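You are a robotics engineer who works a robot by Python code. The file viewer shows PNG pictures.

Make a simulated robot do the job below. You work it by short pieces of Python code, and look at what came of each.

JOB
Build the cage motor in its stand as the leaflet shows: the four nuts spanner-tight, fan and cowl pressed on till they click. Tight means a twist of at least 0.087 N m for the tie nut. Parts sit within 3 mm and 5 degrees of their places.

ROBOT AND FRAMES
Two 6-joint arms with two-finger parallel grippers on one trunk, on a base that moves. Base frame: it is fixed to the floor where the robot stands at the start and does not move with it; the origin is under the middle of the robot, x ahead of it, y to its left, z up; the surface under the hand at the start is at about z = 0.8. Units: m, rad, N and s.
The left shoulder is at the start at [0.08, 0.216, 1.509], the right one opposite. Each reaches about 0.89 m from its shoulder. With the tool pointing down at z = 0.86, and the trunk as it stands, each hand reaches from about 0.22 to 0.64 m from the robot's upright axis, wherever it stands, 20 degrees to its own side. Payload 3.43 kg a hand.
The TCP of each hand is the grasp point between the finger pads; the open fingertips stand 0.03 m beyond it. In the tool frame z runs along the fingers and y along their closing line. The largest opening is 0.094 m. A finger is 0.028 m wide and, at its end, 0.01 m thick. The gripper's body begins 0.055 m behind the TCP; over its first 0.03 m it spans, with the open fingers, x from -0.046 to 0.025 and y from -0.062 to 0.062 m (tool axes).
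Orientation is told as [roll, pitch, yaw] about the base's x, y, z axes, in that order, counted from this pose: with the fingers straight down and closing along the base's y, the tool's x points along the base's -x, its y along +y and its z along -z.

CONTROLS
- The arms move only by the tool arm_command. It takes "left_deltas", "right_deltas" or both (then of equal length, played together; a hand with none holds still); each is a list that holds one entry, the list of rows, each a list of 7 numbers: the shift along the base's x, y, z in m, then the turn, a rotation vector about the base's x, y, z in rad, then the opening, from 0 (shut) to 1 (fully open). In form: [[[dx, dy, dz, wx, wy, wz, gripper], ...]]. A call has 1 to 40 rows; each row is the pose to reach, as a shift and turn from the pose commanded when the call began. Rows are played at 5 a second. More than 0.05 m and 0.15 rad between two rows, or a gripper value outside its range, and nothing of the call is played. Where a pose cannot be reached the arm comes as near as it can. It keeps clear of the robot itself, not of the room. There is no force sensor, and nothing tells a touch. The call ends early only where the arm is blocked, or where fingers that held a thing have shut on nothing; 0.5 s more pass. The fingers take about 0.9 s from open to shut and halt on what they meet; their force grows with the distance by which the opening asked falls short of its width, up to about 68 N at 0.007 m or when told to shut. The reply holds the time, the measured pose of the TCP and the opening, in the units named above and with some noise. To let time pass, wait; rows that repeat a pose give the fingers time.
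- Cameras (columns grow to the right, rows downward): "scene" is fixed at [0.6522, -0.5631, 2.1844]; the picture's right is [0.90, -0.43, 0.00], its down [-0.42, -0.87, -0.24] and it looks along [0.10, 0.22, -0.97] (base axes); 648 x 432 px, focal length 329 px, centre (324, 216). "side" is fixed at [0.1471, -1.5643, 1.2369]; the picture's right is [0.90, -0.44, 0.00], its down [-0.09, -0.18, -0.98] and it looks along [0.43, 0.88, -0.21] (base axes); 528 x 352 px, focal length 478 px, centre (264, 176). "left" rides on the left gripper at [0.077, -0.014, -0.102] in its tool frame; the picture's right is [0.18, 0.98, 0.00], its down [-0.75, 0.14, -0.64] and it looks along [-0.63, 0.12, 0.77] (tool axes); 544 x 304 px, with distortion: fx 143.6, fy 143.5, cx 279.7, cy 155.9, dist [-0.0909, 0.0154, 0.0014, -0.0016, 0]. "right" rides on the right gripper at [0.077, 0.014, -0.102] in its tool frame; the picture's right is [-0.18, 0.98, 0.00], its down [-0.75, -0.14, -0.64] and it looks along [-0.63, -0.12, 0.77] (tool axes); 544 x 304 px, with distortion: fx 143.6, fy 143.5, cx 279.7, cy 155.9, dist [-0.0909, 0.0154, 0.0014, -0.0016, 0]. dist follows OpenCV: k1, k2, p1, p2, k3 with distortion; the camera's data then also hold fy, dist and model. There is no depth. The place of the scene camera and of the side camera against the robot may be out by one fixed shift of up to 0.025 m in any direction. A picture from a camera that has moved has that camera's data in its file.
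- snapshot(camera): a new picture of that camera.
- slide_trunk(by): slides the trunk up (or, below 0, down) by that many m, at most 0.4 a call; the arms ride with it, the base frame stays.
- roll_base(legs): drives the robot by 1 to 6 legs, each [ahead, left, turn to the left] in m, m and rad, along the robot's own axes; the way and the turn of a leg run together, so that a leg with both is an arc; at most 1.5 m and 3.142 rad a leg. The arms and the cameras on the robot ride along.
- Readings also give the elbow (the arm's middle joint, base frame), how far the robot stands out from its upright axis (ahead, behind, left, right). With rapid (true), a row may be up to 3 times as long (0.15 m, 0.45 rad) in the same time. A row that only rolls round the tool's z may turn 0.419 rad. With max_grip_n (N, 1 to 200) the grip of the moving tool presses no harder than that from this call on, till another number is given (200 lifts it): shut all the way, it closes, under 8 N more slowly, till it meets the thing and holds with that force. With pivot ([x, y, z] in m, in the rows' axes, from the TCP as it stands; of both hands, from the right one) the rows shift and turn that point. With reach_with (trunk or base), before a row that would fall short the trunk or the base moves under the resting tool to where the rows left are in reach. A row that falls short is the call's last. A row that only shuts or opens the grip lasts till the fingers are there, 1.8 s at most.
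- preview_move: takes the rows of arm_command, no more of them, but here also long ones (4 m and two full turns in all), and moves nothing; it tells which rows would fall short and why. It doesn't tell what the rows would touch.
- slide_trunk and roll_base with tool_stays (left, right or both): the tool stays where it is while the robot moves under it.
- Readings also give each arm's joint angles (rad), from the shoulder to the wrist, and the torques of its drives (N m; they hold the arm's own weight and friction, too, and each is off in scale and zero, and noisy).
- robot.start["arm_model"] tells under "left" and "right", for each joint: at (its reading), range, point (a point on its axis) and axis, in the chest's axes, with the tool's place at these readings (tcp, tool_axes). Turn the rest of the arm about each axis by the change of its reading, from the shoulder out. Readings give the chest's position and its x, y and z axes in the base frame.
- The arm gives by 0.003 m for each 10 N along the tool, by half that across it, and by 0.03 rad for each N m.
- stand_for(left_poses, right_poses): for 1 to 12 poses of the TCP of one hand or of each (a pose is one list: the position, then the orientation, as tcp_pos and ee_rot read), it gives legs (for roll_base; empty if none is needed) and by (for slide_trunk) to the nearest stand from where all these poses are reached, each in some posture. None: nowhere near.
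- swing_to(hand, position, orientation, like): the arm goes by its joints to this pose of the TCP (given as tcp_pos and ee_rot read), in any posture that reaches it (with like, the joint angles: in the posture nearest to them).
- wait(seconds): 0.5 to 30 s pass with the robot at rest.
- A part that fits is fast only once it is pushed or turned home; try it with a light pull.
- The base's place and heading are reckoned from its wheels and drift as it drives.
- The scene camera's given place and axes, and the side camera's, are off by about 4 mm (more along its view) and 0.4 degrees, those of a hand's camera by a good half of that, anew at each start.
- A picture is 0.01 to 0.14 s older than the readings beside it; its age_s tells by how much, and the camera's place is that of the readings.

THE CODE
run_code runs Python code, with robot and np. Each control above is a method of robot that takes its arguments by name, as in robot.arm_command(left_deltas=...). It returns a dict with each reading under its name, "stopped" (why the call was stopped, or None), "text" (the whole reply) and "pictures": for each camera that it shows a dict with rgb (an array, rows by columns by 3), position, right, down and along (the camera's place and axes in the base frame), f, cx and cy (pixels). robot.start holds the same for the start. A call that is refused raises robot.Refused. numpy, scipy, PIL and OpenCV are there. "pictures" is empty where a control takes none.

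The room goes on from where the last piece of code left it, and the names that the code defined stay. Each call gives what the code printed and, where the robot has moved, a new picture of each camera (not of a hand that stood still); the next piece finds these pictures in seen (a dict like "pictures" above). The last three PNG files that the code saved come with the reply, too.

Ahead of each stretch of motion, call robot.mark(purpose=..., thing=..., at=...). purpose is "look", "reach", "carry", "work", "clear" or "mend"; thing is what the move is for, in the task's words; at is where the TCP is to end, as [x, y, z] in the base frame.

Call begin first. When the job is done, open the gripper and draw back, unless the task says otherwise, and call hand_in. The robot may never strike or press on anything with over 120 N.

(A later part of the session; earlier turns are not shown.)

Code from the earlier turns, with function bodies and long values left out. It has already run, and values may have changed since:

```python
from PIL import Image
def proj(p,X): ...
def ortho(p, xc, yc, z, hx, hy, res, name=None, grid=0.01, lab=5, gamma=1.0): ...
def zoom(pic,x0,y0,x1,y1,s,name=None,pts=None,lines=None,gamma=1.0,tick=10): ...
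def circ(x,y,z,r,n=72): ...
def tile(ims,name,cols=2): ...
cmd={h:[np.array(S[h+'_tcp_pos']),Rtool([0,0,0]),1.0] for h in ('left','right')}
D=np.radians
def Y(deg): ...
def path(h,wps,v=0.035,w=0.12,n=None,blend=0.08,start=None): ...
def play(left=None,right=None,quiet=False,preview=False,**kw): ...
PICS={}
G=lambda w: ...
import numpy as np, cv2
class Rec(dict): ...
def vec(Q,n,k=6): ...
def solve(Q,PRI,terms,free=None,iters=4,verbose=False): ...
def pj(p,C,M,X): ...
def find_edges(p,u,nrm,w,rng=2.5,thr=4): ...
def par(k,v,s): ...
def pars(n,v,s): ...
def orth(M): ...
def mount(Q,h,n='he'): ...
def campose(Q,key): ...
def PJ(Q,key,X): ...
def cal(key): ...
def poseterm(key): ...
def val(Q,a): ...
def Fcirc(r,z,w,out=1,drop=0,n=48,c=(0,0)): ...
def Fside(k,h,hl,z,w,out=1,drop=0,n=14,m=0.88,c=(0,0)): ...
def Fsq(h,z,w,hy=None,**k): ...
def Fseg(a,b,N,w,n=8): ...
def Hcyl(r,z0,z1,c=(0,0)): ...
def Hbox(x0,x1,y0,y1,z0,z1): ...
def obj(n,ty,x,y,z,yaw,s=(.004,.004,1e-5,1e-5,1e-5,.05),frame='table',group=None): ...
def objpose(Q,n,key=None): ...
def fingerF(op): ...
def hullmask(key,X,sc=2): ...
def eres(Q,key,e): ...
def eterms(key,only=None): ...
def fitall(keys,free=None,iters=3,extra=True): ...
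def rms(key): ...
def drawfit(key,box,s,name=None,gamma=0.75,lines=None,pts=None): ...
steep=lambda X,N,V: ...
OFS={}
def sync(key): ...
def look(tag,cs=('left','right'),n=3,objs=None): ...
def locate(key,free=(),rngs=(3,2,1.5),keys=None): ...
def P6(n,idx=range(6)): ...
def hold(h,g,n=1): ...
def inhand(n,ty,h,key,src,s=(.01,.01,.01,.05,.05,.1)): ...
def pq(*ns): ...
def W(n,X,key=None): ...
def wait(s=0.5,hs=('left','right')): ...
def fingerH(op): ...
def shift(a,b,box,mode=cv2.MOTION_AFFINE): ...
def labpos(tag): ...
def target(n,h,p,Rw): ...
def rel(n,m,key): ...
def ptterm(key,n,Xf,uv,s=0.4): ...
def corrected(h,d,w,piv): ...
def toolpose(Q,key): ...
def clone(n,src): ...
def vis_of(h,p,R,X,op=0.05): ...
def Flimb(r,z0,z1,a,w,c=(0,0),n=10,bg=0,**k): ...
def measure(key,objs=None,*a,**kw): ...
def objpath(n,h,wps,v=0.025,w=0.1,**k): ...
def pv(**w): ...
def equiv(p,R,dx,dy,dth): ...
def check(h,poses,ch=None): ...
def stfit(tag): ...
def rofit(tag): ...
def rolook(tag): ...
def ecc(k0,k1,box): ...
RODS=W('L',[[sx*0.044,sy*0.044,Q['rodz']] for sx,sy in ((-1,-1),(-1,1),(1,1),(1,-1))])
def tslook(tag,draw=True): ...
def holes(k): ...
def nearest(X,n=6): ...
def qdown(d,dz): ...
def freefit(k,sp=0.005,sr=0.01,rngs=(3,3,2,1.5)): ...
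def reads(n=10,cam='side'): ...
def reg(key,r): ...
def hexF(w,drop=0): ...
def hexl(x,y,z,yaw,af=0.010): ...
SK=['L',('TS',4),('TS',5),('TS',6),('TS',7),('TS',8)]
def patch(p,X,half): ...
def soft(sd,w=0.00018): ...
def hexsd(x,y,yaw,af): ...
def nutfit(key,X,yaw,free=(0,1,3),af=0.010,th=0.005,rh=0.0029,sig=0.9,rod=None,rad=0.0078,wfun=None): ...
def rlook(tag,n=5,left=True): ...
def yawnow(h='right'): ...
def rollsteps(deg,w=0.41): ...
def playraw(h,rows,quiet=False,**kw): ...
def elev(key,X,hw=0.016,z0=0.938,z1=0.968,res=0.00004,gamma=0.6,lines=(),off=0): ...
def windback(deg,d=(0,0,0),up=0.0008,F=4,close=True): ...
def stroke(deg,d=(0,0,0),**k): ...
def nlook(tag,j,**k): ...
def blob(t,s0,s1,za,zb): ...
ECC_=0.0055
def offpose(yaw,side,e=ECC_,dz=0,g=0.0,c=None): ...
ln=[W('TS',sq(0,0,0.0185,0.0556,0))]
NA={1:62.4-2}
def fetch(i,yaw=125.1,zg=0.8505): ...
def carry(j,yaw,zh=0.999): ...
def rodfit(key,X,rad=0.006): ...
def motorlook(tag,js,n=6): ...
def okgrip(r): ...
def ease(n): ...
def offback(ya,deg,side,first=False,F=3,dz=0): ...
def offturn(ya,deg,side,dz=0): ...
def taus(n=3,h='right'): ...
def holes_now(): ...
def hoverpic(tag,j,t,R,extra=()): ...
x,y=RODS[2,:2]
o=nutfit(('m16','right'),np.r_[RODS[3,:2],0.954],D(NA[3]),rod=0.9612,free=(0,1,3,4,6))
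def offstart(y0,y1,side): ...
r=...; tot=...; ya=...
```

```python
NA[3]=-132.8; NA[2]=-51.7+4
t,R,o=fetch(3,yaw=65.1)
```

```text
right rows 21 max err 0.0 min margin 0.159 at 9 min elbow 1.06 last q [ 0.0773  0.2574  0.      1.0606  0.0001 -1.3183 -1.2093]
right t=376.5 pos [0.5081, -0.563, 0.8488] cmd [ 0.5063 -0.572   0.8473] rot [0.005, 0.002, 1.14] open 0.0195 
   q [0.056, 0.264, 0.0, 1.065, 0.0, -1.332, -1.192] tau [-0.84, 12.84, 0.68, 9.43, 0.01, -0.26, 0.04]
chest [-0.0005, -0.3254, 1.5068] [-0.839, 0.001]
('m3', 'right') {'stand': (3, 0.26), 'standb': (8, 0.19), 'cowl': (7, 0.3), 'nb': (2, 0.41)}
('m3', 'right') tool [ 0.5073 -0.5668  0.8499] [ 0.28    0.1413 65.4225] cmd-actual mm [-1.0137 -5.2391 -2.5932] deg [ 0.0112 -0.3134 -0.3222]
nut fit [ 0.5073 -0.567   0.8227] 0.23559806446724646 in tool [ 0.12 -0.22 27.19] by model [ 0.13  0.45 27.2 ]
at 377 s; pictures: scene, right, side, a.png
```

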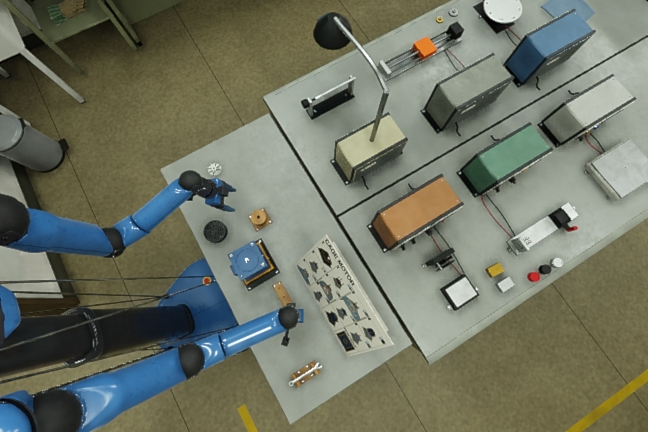

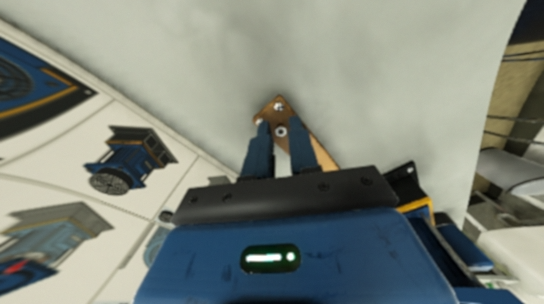

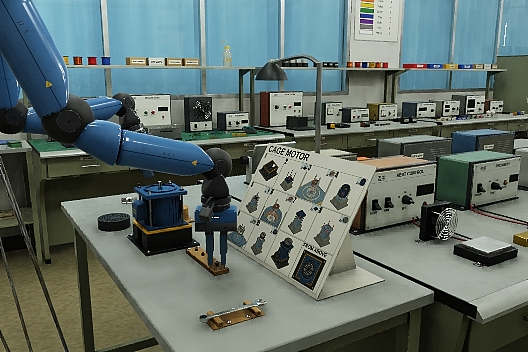

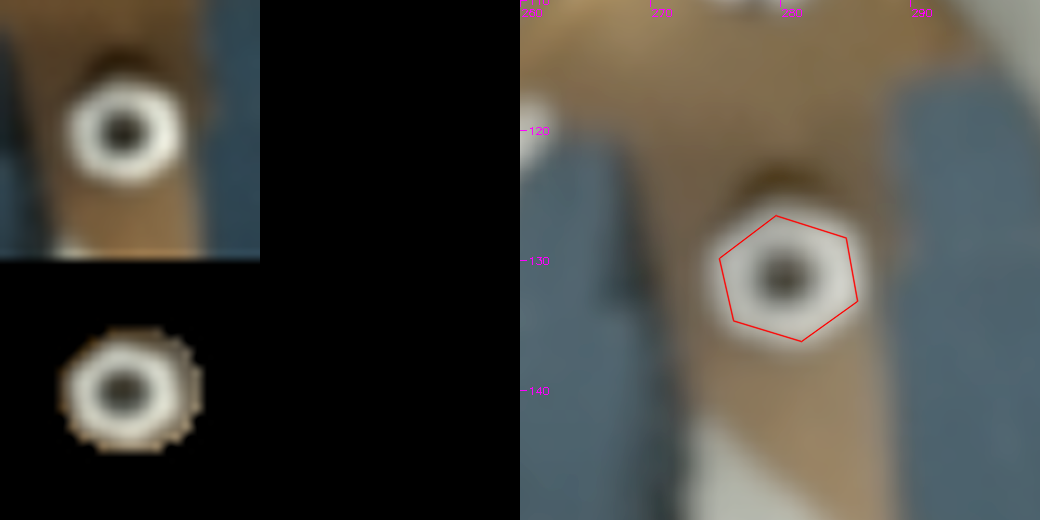

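```python
RODS[:,:2]=RODS[:,:2]*0.3+holes_now()[:,:2]*0.7
r=carry(0,196,zh=0.9975)
t,R=motorlook('m21',(1,2,3)); print('tip-rod',(t+R@[0,0,0.0322]-RODS[0])*1000); hoverpic('m21',0,t,R)
```

```text
right t=377.9 pos [0.5071, -0.5633, 0.8509] cmd [ 0.5063 -0.572   0.8473] rot [0.005, 0.004, 1.14] open 0.0098 
   q [0.056, 0.264, 0.0, 1.066, 0.0, -1.333, -1.192] tau [-0.32, 13.39, 0.54, 8.98, 0.12, -0.18, -0.02]
chest [-0.0007, -0.3254, 1.5068] [-0.839, 0.001]
right rows 21 max err 0.0 min margin 0.076 at 19 min elbow 1.11 last q [-0.5002  0.039   0.      1.8115  0.0002 -1.8508 -2.9163]
right t=382.4 pos [0.4028, -0.3557, 0.9961] cmd [ 0.4021 -0.3637  0.9935] rot [0.001, 0.003, -2.857] open 0.0098 
   q [-0.518, 0.054, 0.0, 1.798, -0.002, -1.852, -2.904] tau [0.47, 10.19, 0.47, 10.08, 0.17, -0.1, 0.04]
chest [-0.0009, -0.3254, 1.5068] [-0.839, 0.001]
('m21', 'right') {'standb': (14, 0.25), 'cowl': (46, 0.21), 'nb': (39, 0.17), 'rh': (5, 0.07), 'TS': (47, 0.31)}
('m21', 'left') {'stand': (10, 0.29), 'standb': (30, 0.33), 'cowl': (10, 0.24), 'rh': (19, 0.32), 'TS': (39, 0.28), 'fing': (27, 0.12)}
('m21', 'right') tool [ 0.4028 -0.3583  0.9965] [   0.1292    0.1449 -163.6319] cmd-actual mm [-0.7606 -5.4322 -3.0036] deg [ 0.0837  0.1751 -0.3679]

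 TS [ 0.4432 -0.3123  0.1307  0.0017 -0.0015  0.0722] yaw 4.14 +- [0.0001 0.0002 0.0002 0.0037 0.0034 0.0016] 
holes-RODS [[-0.4, -0.5, -11.3], [-0.0, -0.5, -11.2], [0.1, -1.0, -11.0], [-0.3, -0.9, -11.2]]
rod 1 [ 1.36 -1.  ] 0.53
rod 2 [-0.51  0.45] 0.6
rod 3 [ 0.29 -0.11] 0.74
tip-rod [0.0592 0.4855 3.5111]
at 382 s; pictures: scene, right, side, a.png, b.png
```

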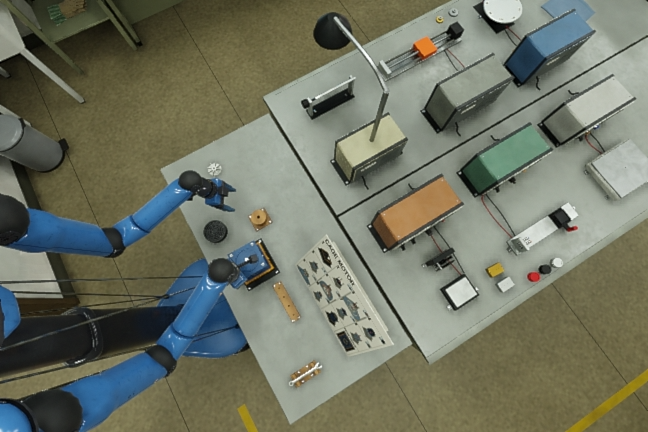

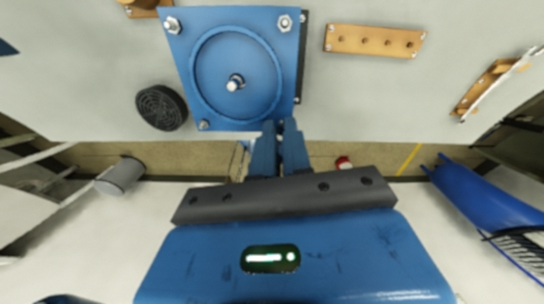

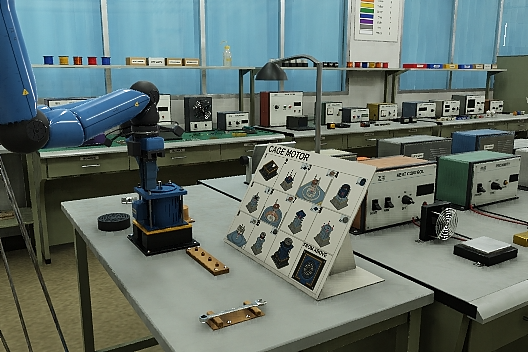

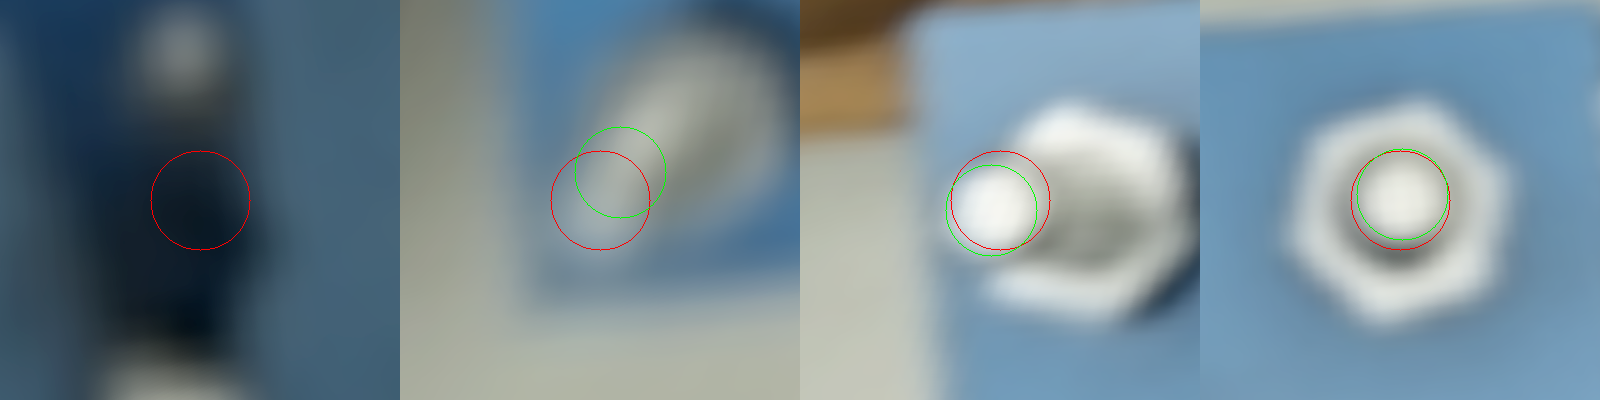

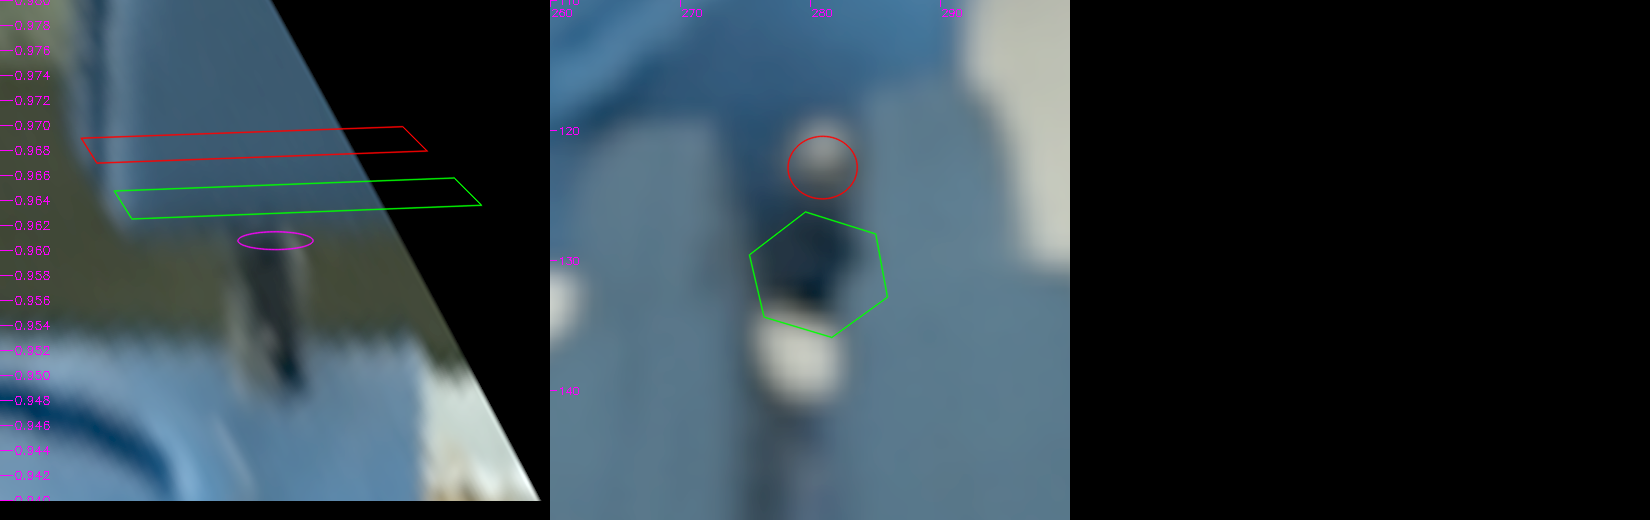

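```python
c0=cmd['right'][0].copy()
r=play(right=path('right',[(c0+[0.0001,-0.0004,-0.001],None,None),(c0+[0.0001,-0.0004,-0.0125],None,None)],v=0.003))
e=nlook('m22',0,left=False); zt_=RODS[0,2]+e[2]/1000+0.0038; print('nut top z',zt_)
ims=[zoom(cal(('m22','right')),260,110,300,150,12,gamma=0.6)]
if 0.9572<zt_<0.9598 and OFS['right'][2]<-0.0038:
    robot.mark(purpose='work',thing='tie nut',at=[float(RODS[0,0]),float(RODS[0,1]),0.984])
    r=stroke(332,max_grip_n=6); nlook('m23',0,left=False); tot=332
    for i,st in enumerate((300,256)):
        assert okgrip(r)
        r=windback(300,(0,0,0.0012 if i==0 else -0.0003),up=0.0008,F=4); nlook('m24%d'%i,0,left=False); assert okgrip(r)
        r=stroke(st); tot+=st; nlook('m25%d'%i,0,left=(i==1),n=8)
    print(tot)
    ims+=[zoom(cal(('m251','right')),260,110,300,150,12,gamma=0.6),elev(('m251','left'),RODS[0],res=0.00006)]
tile(ims,'a.png',3)
```

```text
right t=384.1 pos [0.4021, -0.3559, 0.9835] cmd [ 0.4022 -0.3641  0.981 ] rot [-0.002, -0.001, -2.858] open 0.0098 
   q [-0.518, 0.049, 0.0, 1.77, -0.002, -1.817, -2.902] tau [-0.59, 11.53, 0.25, 10.01, 0.29, 0.2, -0.01]
chest [-0.0009, -0.3257, 1.5067] [-0.839, 0.001]
('m22', 'right') {'standb': (14, 0.21), 'cowl': (38, 0.21), 'nb': (38, 0.19), 'rh': (3, 0.23), 'TS': (33, 0.46)}
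('m22', 'right') tool [ 0.4024 -0.3592  0.9849] [   0.0739    0.0299 -163.7639] cmd-actual mm [-0.219  -4.9646 -3.9092] deg [ 0.0627  0.0493 -0.2361]
tip-rod mm [-0.45 -0.37 -6.88] yaw 196.0
nut top z 0.9577092531677015
right t=387.6 pos [0.4015, -0.357, 0.9853] cmd [ 0.4022 -0.3641  0.981 ] rot [0.001, -0.004, -2.371] open 0.0098 
   q [-0.517, 0.052, 0.0, 1.765, -0.002, -1.822, 2.892] tau [-1.11, 12.24, 0.27, 10.04, 0.59, 0.84, 0.01]
chest [-0.002, -0.3259, 1.508] [-0.839, 0.001]
('m23', 'right') {'cowl': (36, 0.14), 'nb': (35, 0.1), 'TS': (29, 0.58)}
('m23', 'right') tool [ 0.4024 -0.3602  0.9853] [   0.0926   -0.2959 -135.8771] cmd-actual mm [-0.2333 -3.8904 -4.3468] deg [ 0.2723 -0.1482 -0.1232]
tip-rod mm [-0.55 -1.56 -6.45] yaw -136.0
right t=392.5 pos [0.4031, -0.3559, 0.986] cmd [ 0.4022 -0.3641  0.9822] rot [0.004, 0.0, 2.873] open 0.0096 
   q [-0.517, 0.054, 0.0, 1.765, -0.002, -1.822, -2.351] tau [-0.74, 11.19, 0.41, 9.63, 0.33, 0.06, 0.05]
chest [-0.0011, -0.3276, 1.5084] [-0.839, 0.001]
('m240', 'right') {'stand': (4, 0.5), 'standb': (17, 0.09), 'cowl': (26, 0.52), 'nb': (5, 0.41), 'rh': (10, 0.55), 'TS': (31, 0.52)}
('m240', 'right') tool [ 0.4031 -0.3592  0.9855] [  0.2564   0.0184 164.6247] cmd-actual mm [-0.9478 -4.9422 -3.2585] deg [ 0.2518 -0.0516 -0.6246]
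tip-rod mm [ 0.22 -0.49 -6.33] yaw 164.0
right t=395.9 pos [0.4036, -0.3555, 0.9858] cmd [ 0.4022 -0.3641  0.9822] rot [0.0, -0.001, -2.368] open 0.0098 
   q [-0.515, 0.054, 0.0, 1.765, 0.0, -1.82, 2.885] tau [-0.28, 10.69, 0.31, 9.55, 0.17, -0.17, 0.06]
chest [-0.001, -0.3271, 1.5084] [-0.839, 0.001]
('m250', 'right') {'cowl': (38, 0.17), 'nb': (34, 0.17), 'TS': (31, 0.58)}
('m250', 'right') tool [ 0.4039 -0.3588  0.986 ] [   0.0383   -0.1963 -135.5381] cmd-actual mm [-1.7431 -5.3524 -3.7775] deg [ 0.1643 -0.1139 -0.462 ]
tip-rod mm [ 0.98 -0.04 -5.82] yaw -136.0
right t=400.8 pos [0.4029, -0.357, 0.9865] cmd [ 0.4022 -0.3641  0.9819] rot [0.004, -0.002, 2.873] open 0.0094 
   q [-0.518, 0.054, 0.0, 1.765, 0.0, -1.824, -2.351] tau [-1.02, 11.41, 0.61, 9.54, 0.29, 0.08, -0.01]
chest [-0.0011, -0.3277, 1.5084] [-0.839, 0.001]
('m241', 'right') {'stand': (4, 0.55), 'standb': (17, 0.11), 'cowl': (26, 0.42), 'nb': (4, 0.42), 'rh': (11, 0.2), 'TS': (32, 0.36)}
('m241', 'right') tool [ 0.4024 -0.3593  0.9854] [  0.2008  -0.1684 164.6241] cmd-actual mm [-0.2267 -4.8543 -3.5201] deg [ 0.1478 -0.2164 -0.6244]
tip-rod mm [-0.59 -0.53 -6.37] yaw 164.0
right t=403.8 pos [0.4034, -0.3571, 0.9848] cmd [ 0.4022 -0.3641  0.9819] rot [0.001, 0.001, -1.599] open 0.0096 
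   q [-0.517, 0.051, 0.0, 1.768, 0.0, -1.817, 2.119] tau [-0.26, 10.3, 0.53, 9.54, 0.09, -0.01, 0.02]
chest [-0.0009, -0.3264, 1.5079] [-0.839, 0.001]
('m251', 'right') {'nb': (12, 0.27), 'TS': (33, 0.59)}
('m251', 'left') {'stand': (10, 0.64), 'standb': (30, 0.34), 'cowl': (10, 0.15), 'rh': (19, 0.34), 'S': (26, 0.46), 'TS': (33, 0.64), 'fing': (27, 0.14)}
('m251', 'right') tool [ 0.4029 -0.3586  0.9854] [  0.0924  -0.0438 -91.5824] cmd-actual mm [-0.7935 -5.5504 -3.5031] deg [ 0.0466  0.091  -0.4176]
tip-rod mm [ 0.14  0.23 -6.39] yaw -92.0
888
at 404 s; pictures: scene, right, side, a.png
```

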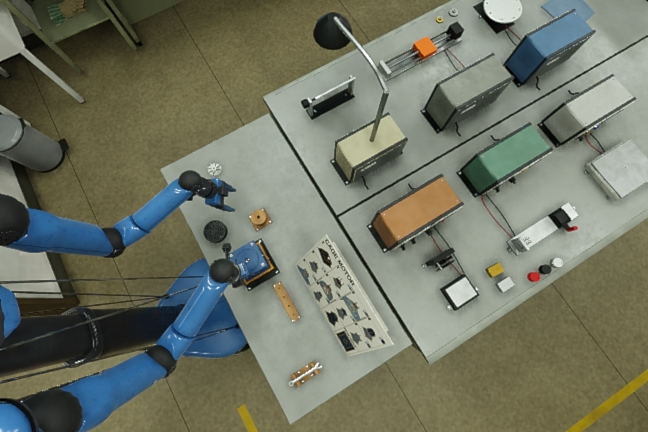

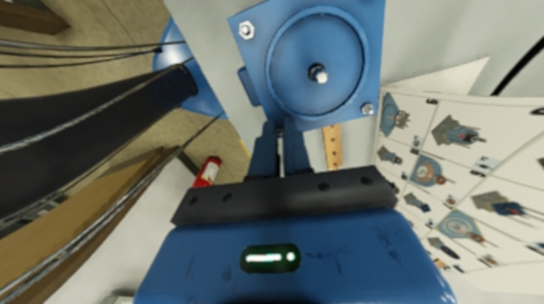

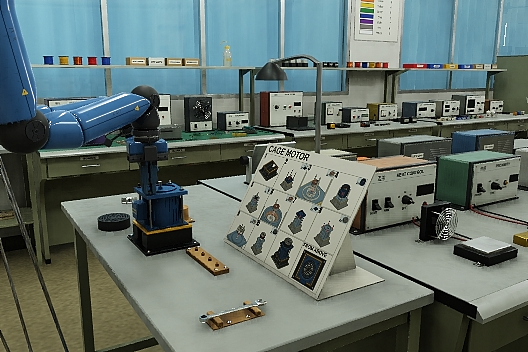

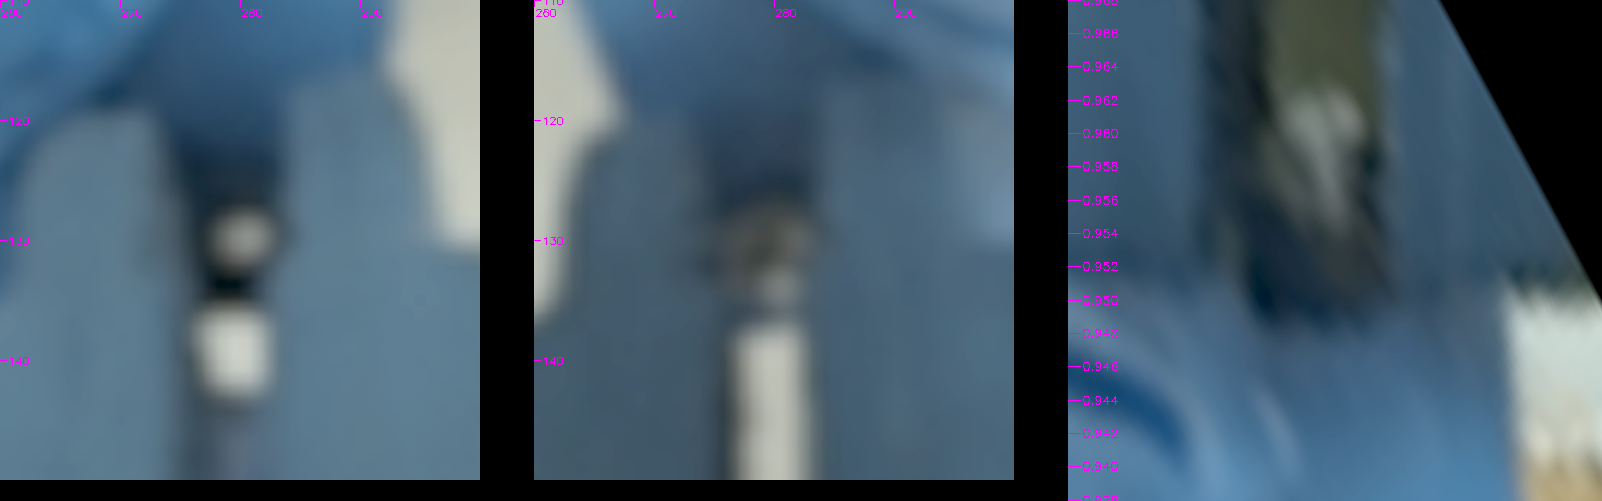

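```python
CC=np.array([0.4020,-0.3641,0.9784]); g=G(0.016)
c0=cmd['right'][0].copy(); cu=c0+[0,0,0.001]
ps=[(c0,Y(-92),g),(cu,Y(-92),g)]+[(cu,Y(-92+np.degrees(a)),g) for a in np.cumsum(rollsteps(216))]
for s in (1/3,2/3,1): p,R,_=offpose(124+24*s,-1,e=ECC_*s); ps.append((np.r_[p[:2],cu[2]],R,g))
ps+=[offpose(148,-1,g=g,dz=0.0015),offpose(148,-1,g=g),offpose(148,-1)]; assert check('right',ps)
r=play(right=ps,max_grip_n=3); nlook('m26',0,left=False); assert okgrip(r)
r=offturn(148,200,-1); tot+=200; nlook('m27',0,left=False); assert okgrip(r)
r=offback(-52,180,-1); assert okgrip(r)
r=offturn(128,180,-1); tot+=180; nlook('m28',0,left=False); assert okgrip(r)
r=offback(-52,180,-1,F=2,dz=-0.0004); assert okgrip(r); ya=128
for st in (135,45):
    r=offturn(ya,st,-1,dz=-0.0004-(128-ya)/360000); ya-=st; tot+=st; print('total',tot,'yaw',ya)
    if r['right_opening']>0.0104: break
t,R=motorlook('m29',())
zoom(cal(('m29','left')),0,85,180,175,8,'b.png',gamma=0.8,lines=ln)
```

```text
right rows 19 max err 0.0 min margin 0.193 at 1 min elbow 1.76 last q [-0.4864  0.0397  0.      1.7596  0.0002 -1.7995 -2.0924]
right t=409.5 pos [0.4073, -0.3583, 0.9798] cmd [ 0.4067 -0.367   0.9784] rot [0.006, -0.005, 2.596] open 0.0093 
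   q [-0.503, 0.061, 0.0, 1.74, 0.0, -1.808, -2.087] tau [0.15, 11.66, 0.58, 9.62, 0.28, 0.23, -0.01]
chest [-0.0012, -0.3259, 1.5078] [-0.839, 0.001]
('m26', 'right') {'stand': (6, 0.99), 'standb': (17, 0.23), 'cowl': (8, 0.59), 'rh': (8, 0.28), 'S': (1, 0.03), 'TS': (27, 0.42)}
('m26', 'right') tool [ 0.4074 -0.3622  0.9803] [  0.3836  -0.1779 148.7235] cmd-actual mm [-0.7507 -4.86   -1.8649] deg [ 0.2332 -0.3527 -0.7241]
tip-rod mm [  4.37  -3.45 -11.53] yaw 148.0
right rows 25 max err 0.0 min margin 0.205 at 8 min elbow 1.76 last q [-0.5142  0.0298  0.      1.7696  0.0002 -1.7996  1.4261]
right t=414.8 pos [0.4002, -0.3521, 0.98] cmd [ 0.3986 -0.3598  0.9778] rot [0.0, -0.003, -0.897] open 0.0097 
   q [-0.532, 0.049, 0.0, 1.756, -0.003, -1.805, 1.431] tau [-1.21, 12.43, 0.51, 10.63, 0.39, 0.19, 0.0]
chest [-0.0001, -0.3253, 1.508] [-0.839, 0.001]
('m27', 'right') {'stand': (2, 0.2), 'standb': (18, 0.25), 'rh': (11, 0.53), 'S': (1, 0.17), 'TS': (30, 0.44)}
('m27', 'right') tool [ 0.4002 -0.3554  0.98  ] [ -0.0059  -0.1862 -51.4278] cmd-actual mm [-1.5943 -4.3927 -2.1066] deg [ 0.1498  0.1107 -0.5722]
tip-rod mm [ -2.58   3.38 -11.84] yaw -52.0
right rows 25 max err 0.0 min margin 0.205 at 4 min elbow 1.76 last q [-0.4846  0.0347  0.      1.765   0.0002 -1.7999 -1.7451]
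right t=422.0 pos [0.406, -0.3606, 0.9809] cmd [ 0.4054 -0.3684  0.9784] rot [0.003, -0.002, 2.241] open 0.0092 
   q [-0.501, 0.052, 0.0, 1.754, 0.002, -1.81, -1.737] tau [-0.42, 12.04, 0.28, 10.44, -0.02, -0.18, 0.02]
chest [-0.0, -0.3248, 1.508] [-0.839, 0.001]
right rows 23 max err 0.0 min margin 0.205 at 8 min elbow 1.77 last q [-0.5142  0.0298  0.      1.7692  0.0002 -1.7991  1.4261]
right t=426.9 pos [0.4006, -0.3523, 0.9812] cmd [ 0.3986 -0.3598  0.9779] rot [-0.002, -0.004, -0.899] open 0.0092 
   q [-0.531, 0.049, 0.0, 1.759, -0.003, -1.808, 1.433] tau [-0.68, 11.94, 0.25, 10.61, 0.42, 0.17, 0.07]
chest [-0.0002, -0.3251, 1.508] [-0.839, 0.001]
('m28', 'right') {'stand': (2, 0.15), 'standb': (18, 0.16), 'rh': (11, 0.29), 'TS': (31, 0.56)}
('m28', 'right') tool [ 0.4005 -0.3554  0.9809] [ -0.0805  -0.16   -51.434 ] cmd-actual mm [-1.8501 -4.3641 -3.0347] deg [ 0.1755  0.0359 -0.5659]
tip-rod mm [ -2.37   3.34 -10.86] yaw -52.0
right rows 25 max err 0.0 min margin 0.206 at 5 min elbow 1.76 last q [-0.4846  0.0346  0.      1.7639  0.0002 -1.7987 -1.7451]
right t=433.9 pos [0.4064, -0.3606, 0.9807] cmd [ 0.4054 -0.3684  0.978 ] rot [0.002, 0.001, 2.245] open 0.0091 
   q [-0.501, 0.054, 0.0, 1.754, -0.002, -1.812, -1.738] tau [0.31, 11.41, 0.51, 10.51, 0.13, 0.08, 0.03]
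chest [-0.0001, -0.3249, 1.508] [-0.839, 0.001]
right rows 18 max err 0.0 min margin 0.207 at 4 min elbow 1.77 last q [-0.5082  0.0199  0.      1.7796  0.0002 -1.7997  0.6347]
right t=438.0 pos [0.3968, -0.356, 0.9822] cmd [ 0.3965 -0.3634  0.9776] rot [0.001, -0.001, -0.12] open 0.0091 
   q [-0.524, 0.037, 0.0, 1.773, 0.0, -1.808, 0.648] tau [-0.11, 10.05, 0.32, 9.44, 0.23, -0.11, -0.03]
chest [-0.0013, -0.3246, 1.5077] [-0.839, 0.001]
total 1403 yaw -7
right rows 7 max err 0.0 min margin 0.207 at 0 min elbow 1.77 last q [-0.5142  0.0297  0.      1.7689  0.0002 -1.7988  1.4261]
right t=439.7 pos [0.3999, -0.3517, 0.9807] cmd [ 0.3986 -0.3598  0.9775] rot [-0.003, 0.0, -0.901] open 0.0091 
   q [-0.531, 0.049, 0.0, 1.759, 0.0, -1.81, 1.435] tau [0.39, 10.62, 0.22, 11.0, 0.03, -0.15, 0.02]
chest [-0.0009, -0.325, 1.5076] [-0.839, 0.001]
total 1448 yaw -52
('m29', 'right') {'stand': (2, 0.58), 'standb': (19, 0.2), 'rh': (11, 0.2), 'TS': (32, 0.11)}
('m29', 'left') {'stand': (10, 0.48), 'standb': (30, 0.34), 'cowl': (10, 0.19), 'rh': (19, 0.31), 'TS': (34, 0.33), 'fing': (27, 0.12)}
('m29', 'right') tool [ 0.3999 -0.3545  0.9814] [ -0.1363  -0.0943 -51.6141] cmd-actual mm [-1.3223 -5.2384 -3.9016] deg [ 0.1584 -0.0488 -0.3858]

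 TS [ 0.4439 -0.3114  0.1304 -0.005   0.0028  0.0856] yaw 4.91 +- [0.0001 0.0002 0.0003 0.0037 0.0046 0.0021] 
holes-RODS [[1.0, -0.0, -11.1], [0.2, -0.1, -11.5], [0.1, 0.6, -11.8], [0.9, 0.8, -11.3]]
at 440 s; pictures: scene, right, side, a.png, b.png
```

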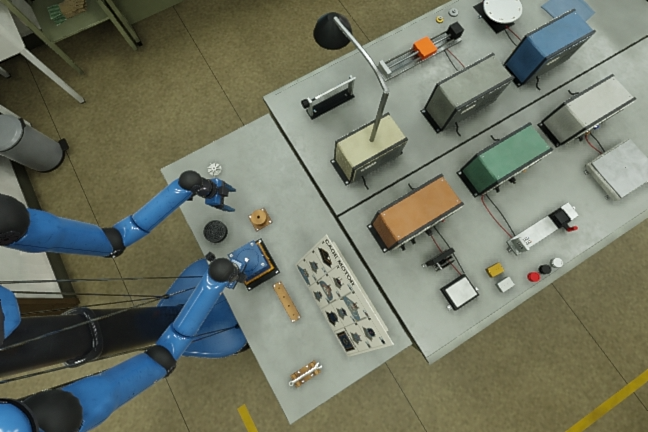

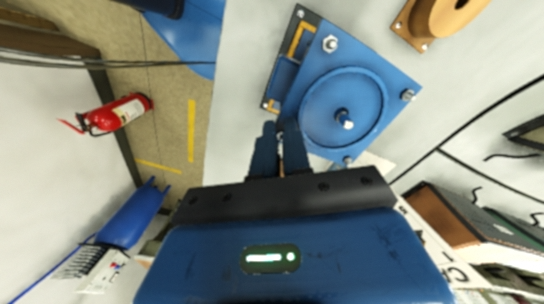

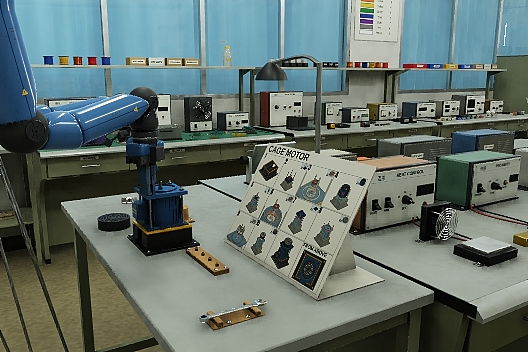

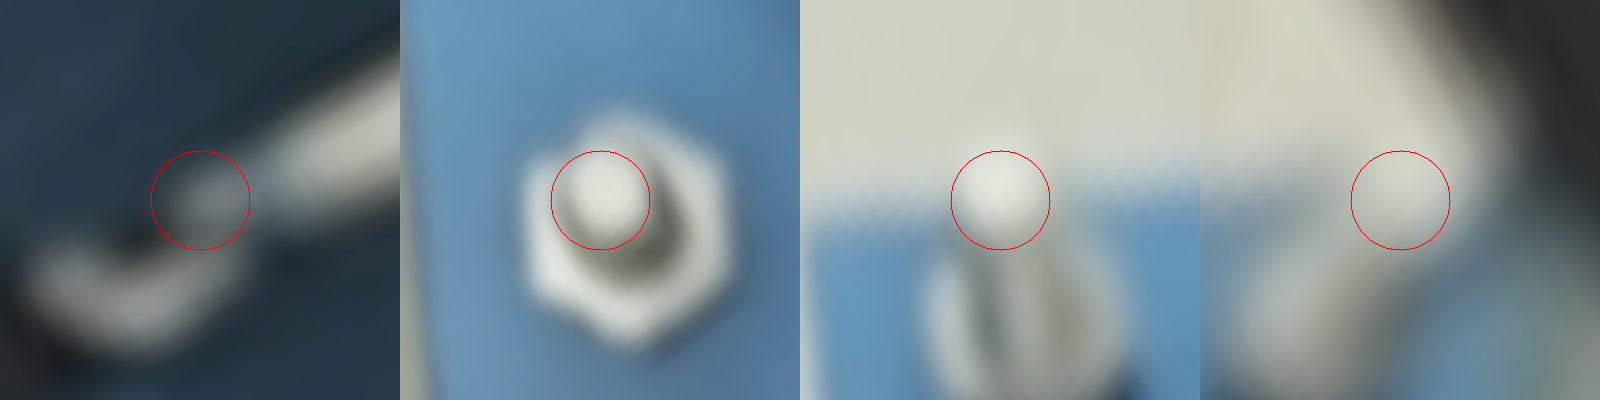

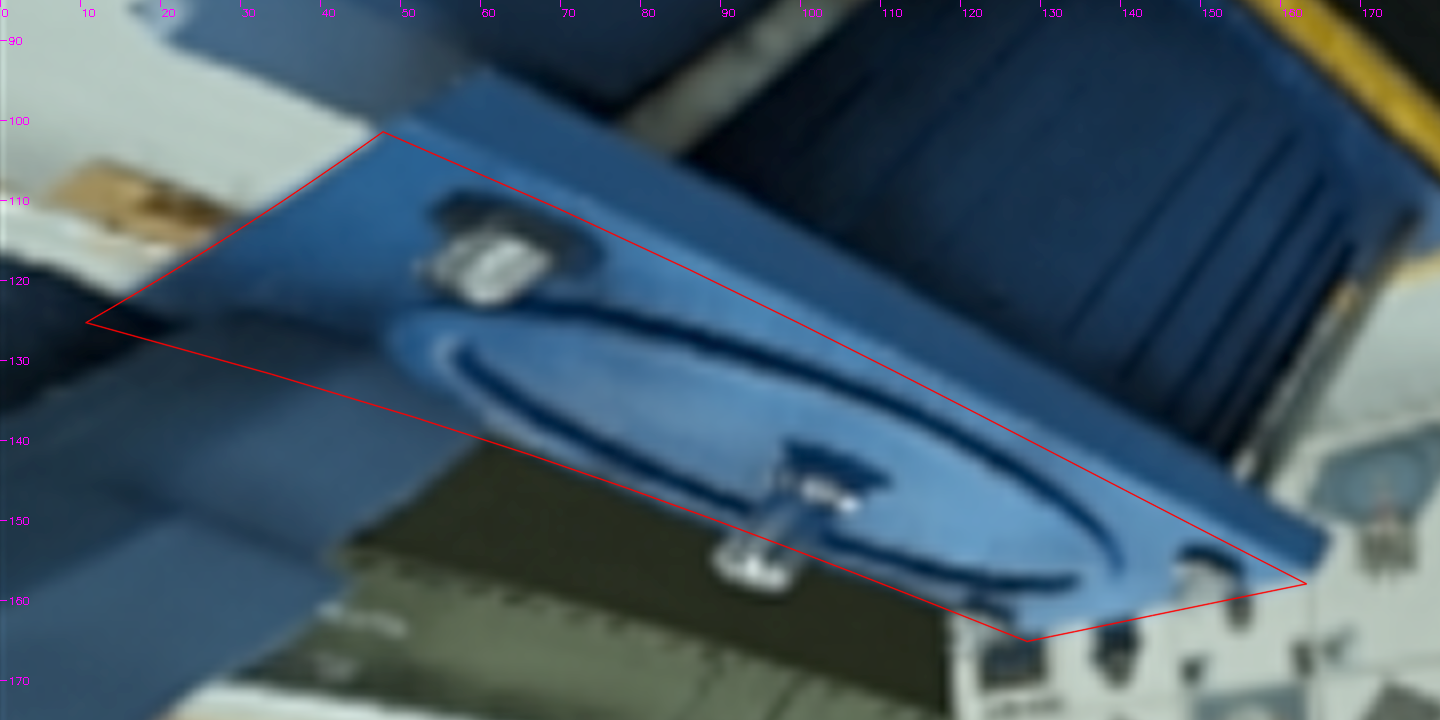

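```python
NA[0]=-50.6
ims=[]
for o in nearest([0.46,-0.787,0.82],5): print(o); ims.append(ortho(cal(o[1]),0.46,-0.787,0.82,0.09,0.035,0.00022,grid=0.01,lab=2))
ims.append(ortho(cal([k for k in PICS if k[1]=='side'][0]),0.46,-0.787,0.82,0.09,0.035,0.00022,grid=0.01,lab=2))
tile(ims,'a.png',6)
A_,B_,C_=np.array([0.59,-0.387,0.80]),np.array([0.63,-0.80,0.80]),np.array([0.744,-0.367,1.06])
def leafimg(k,u0=0,u1=1,v0=0,v1=1,n=700):
    uu,vv=np.meshgrid(np.linspace(u0,u1,n),np.linspace(v1,v0,int(n*0.73*(v1-v0)/(u1-u0)))); X=A_+uu[...,None]*(B_-A_)+vv[...,None]*(C_-A_); p=cal(k); u=proj(p,X).astype(np.float32)
    return cv2.remap(p['rgb'],u[...,0],u[...,1],cv2.INTER_CUBIC)
ks=[k for k in PICS if k[1]=='side'][0]
tile([leafimg(k) for k in (('m251','right'),('e8','left'),('m3','right'),ks)],'b.png',2)
```

```text
(np.float64(0.298), ('o2', 'right'), array([122.,  40.]), array([ 0.342, -0.629,  1.043]))
(np.float64(0.362), ('b2', 'right'), array([ 63., 183.]), array([ 0.346, -0.463,  0.935]))
(np.float64(0.369), ('b1', 'right'), array([ 84., 172.]), array([ 0.343, -0.464,  0.956]))
(np.float64(0.42), ('r0', 'right'), array([182., 145.]), array([ 0.309, -0.512,  1.1  ]))
(np.float64(0.494), ('s', 'right'), array([150., 151.]), array([ 0.309, -0.41 ,  1.1  ]))
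at 440 s; pictures: a.png, b.png
```

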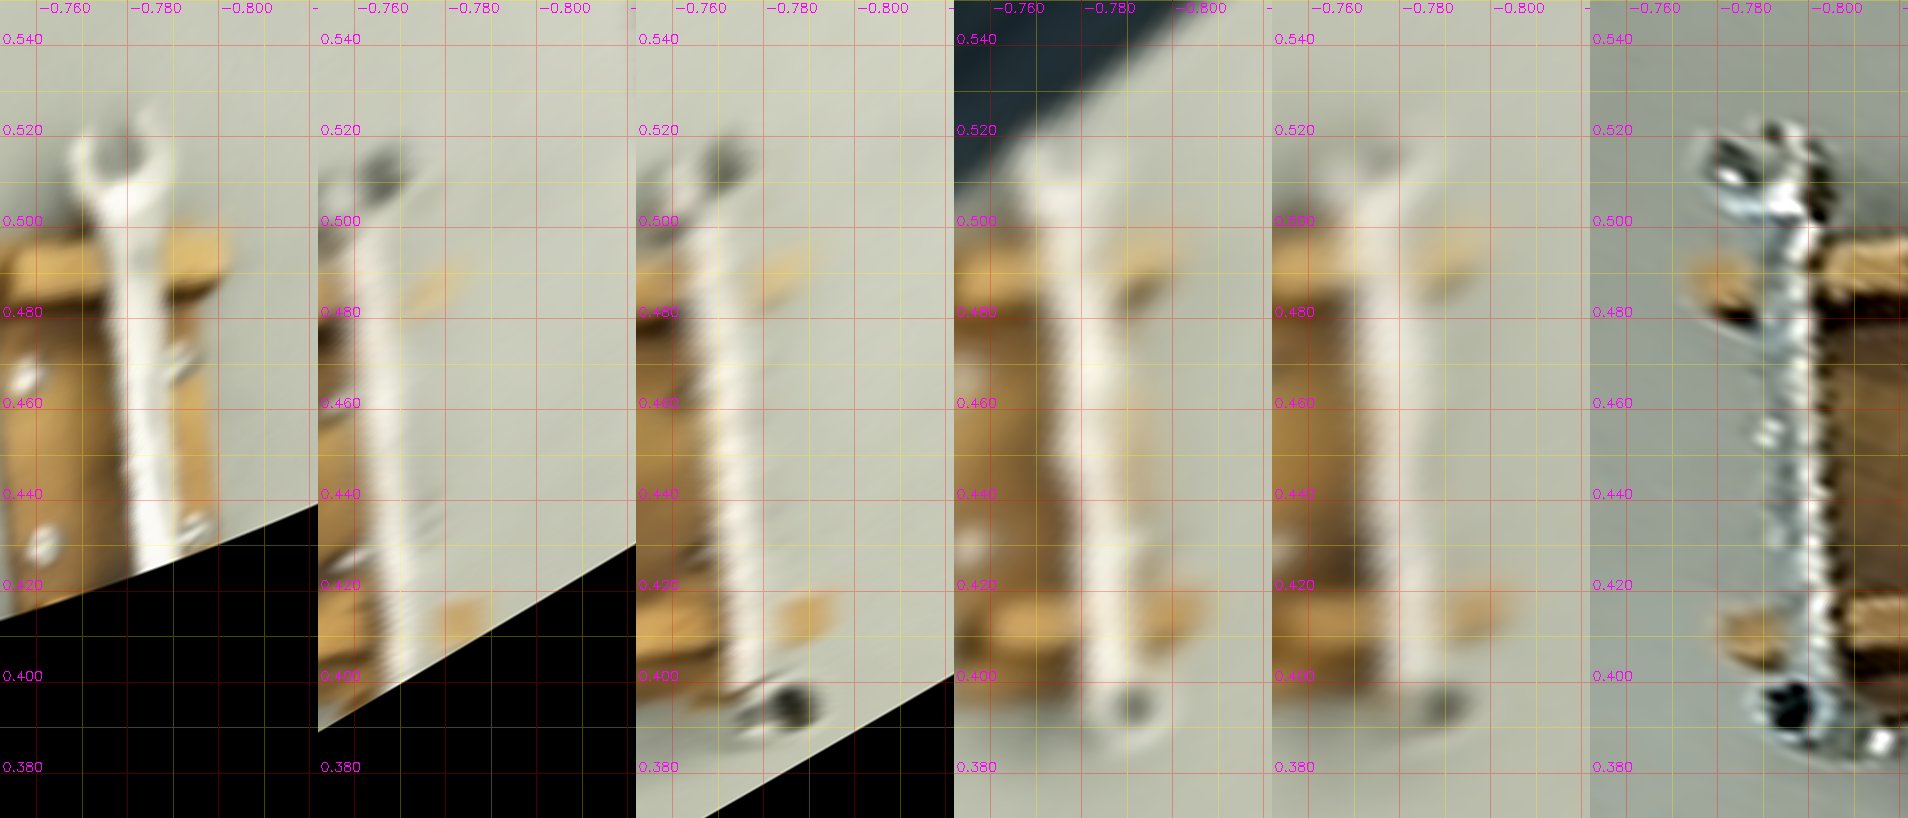

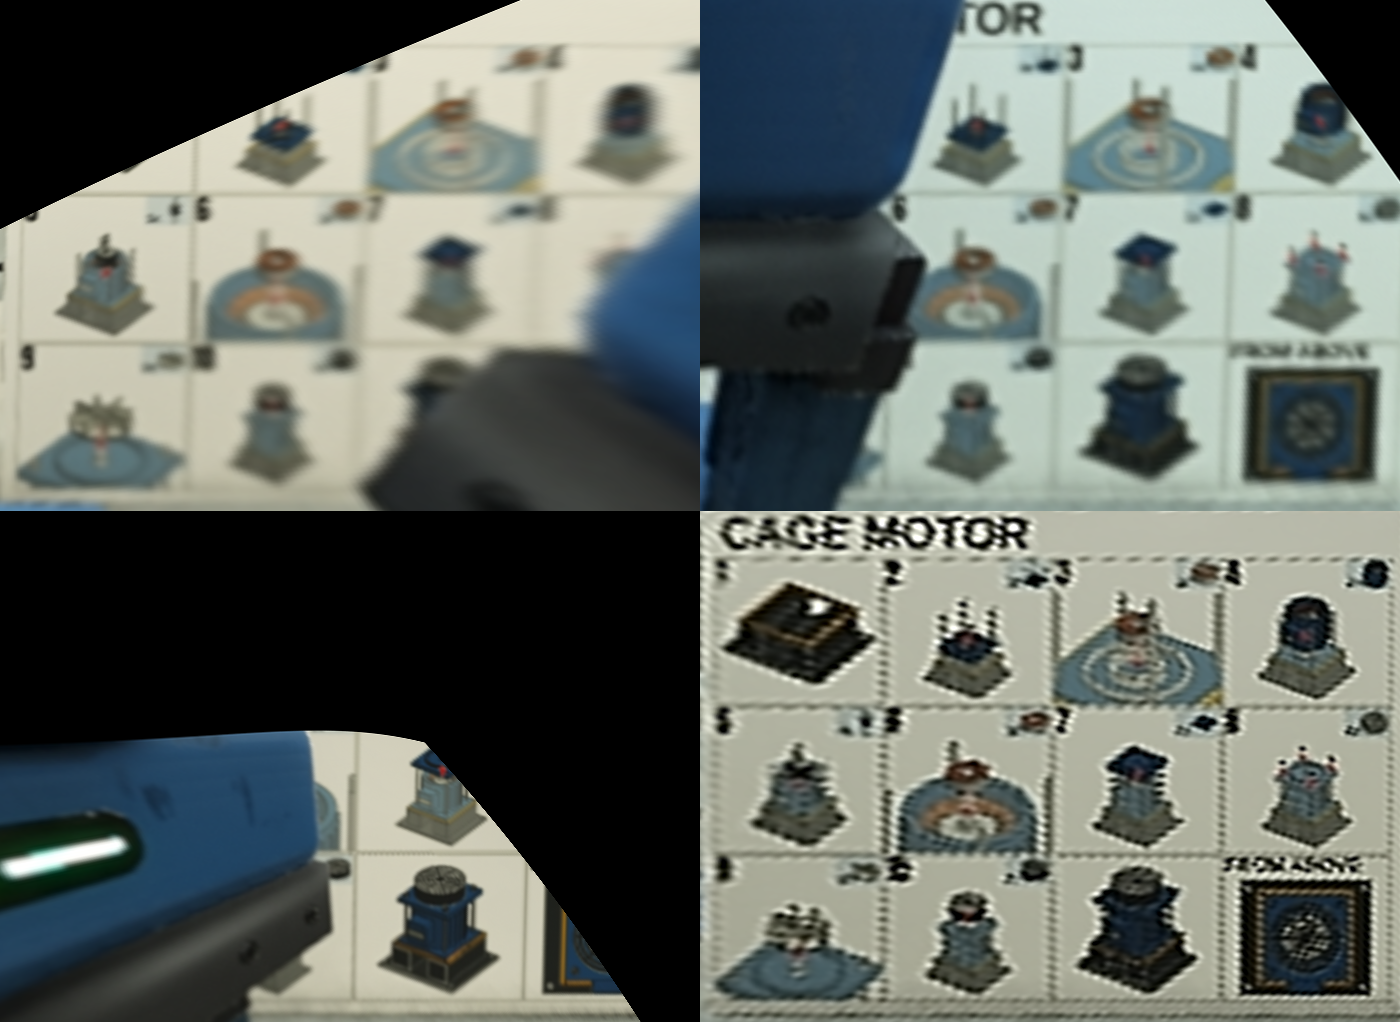

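```python
robot.mark(purpose='reach',thing='spanner',at=[0.462,-0.7865,0.842])
c0=cmd['right'][0].copy(); g=G(0.016); p=np.array([0.462,-0.7865,0.866])+[-0.001,-0.0053,-0.0032]
ps=hold('right',g,1)+path('right',[(np.r_[c0[:2],1.002],None,None),([0.42,-0.47,1.0],Y(-85),G(0.02)),(p+[0,0.01,0.03],Y(-172),G(0.026)),(p,Y(-175),None)],v=0.032,w=0.135,start=[c0,cmd['right'][1],g])
assert check('right',ps); r=play(right=ps)
look('w1',('right','left'),8); k=('w1','right'); PICS[k]['skip']=SK; PICS['w1','left']['skip']=SK
locate(None,keys=[k,('w1','left')],rngs=(2.5,1.5)); t,R=sync(k)
tile([ortho(cal(k),0.47,-0.787,0.8155,0.07,0.03,0.00014,grid=0.01,lab=2),ortho(cal(k),0.513,-0.782,0.8155,0.018,0.018,0.00004,grid=0,gamma=1.6)],'a.png',2)
```

```text
right rows 21 max err 0.0 min margin 0.13 at 4 min elbow 1.0 last q [ 0.5881  0.3383  0.      0.9955  0.     -1.3341  2.4705]
right t=444.5 pos [0.463, -0.7829, 0.8666] cmd [ 0.461  -0.7918  0.8628] rot [-0.001, -0.004, -3.052] open 0.0249 
   q [0.567, 0.325, 0.0, 1.03, -0.002, -1.358, 2.487] tau [-0.87, 14.66, 0.35, 9.14, 0.02, -0.05, 0.05]
chest [-0.0006, -0.3263, 1.5071] [-0.839, 0.001]
('w1', 'right') {'stand': (2, 0.27), 'standb': (13, 0.2), 'nb': (26, 0.26)}
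('w1', 'left') {'stand': (10, 0.32), 'standb': (30, 0.34), 'cowl': (10, 0.28), 'rh': (19, 0.34), 'S': (23, 0.27), 'TS': (39, 0.28), 'fing': (27, 0.13)}
('w1', 'right') tool [ 0.4627 -0.7857  0.8671] [  -0.0376   -0.1964 -174.7547] cmd-actual mm [-1.6684 -6.1049 -4.2796] deg [-0.0199 -0.199  -0.2452]
at 445 s; pictures: scene, right, side, a.png
```

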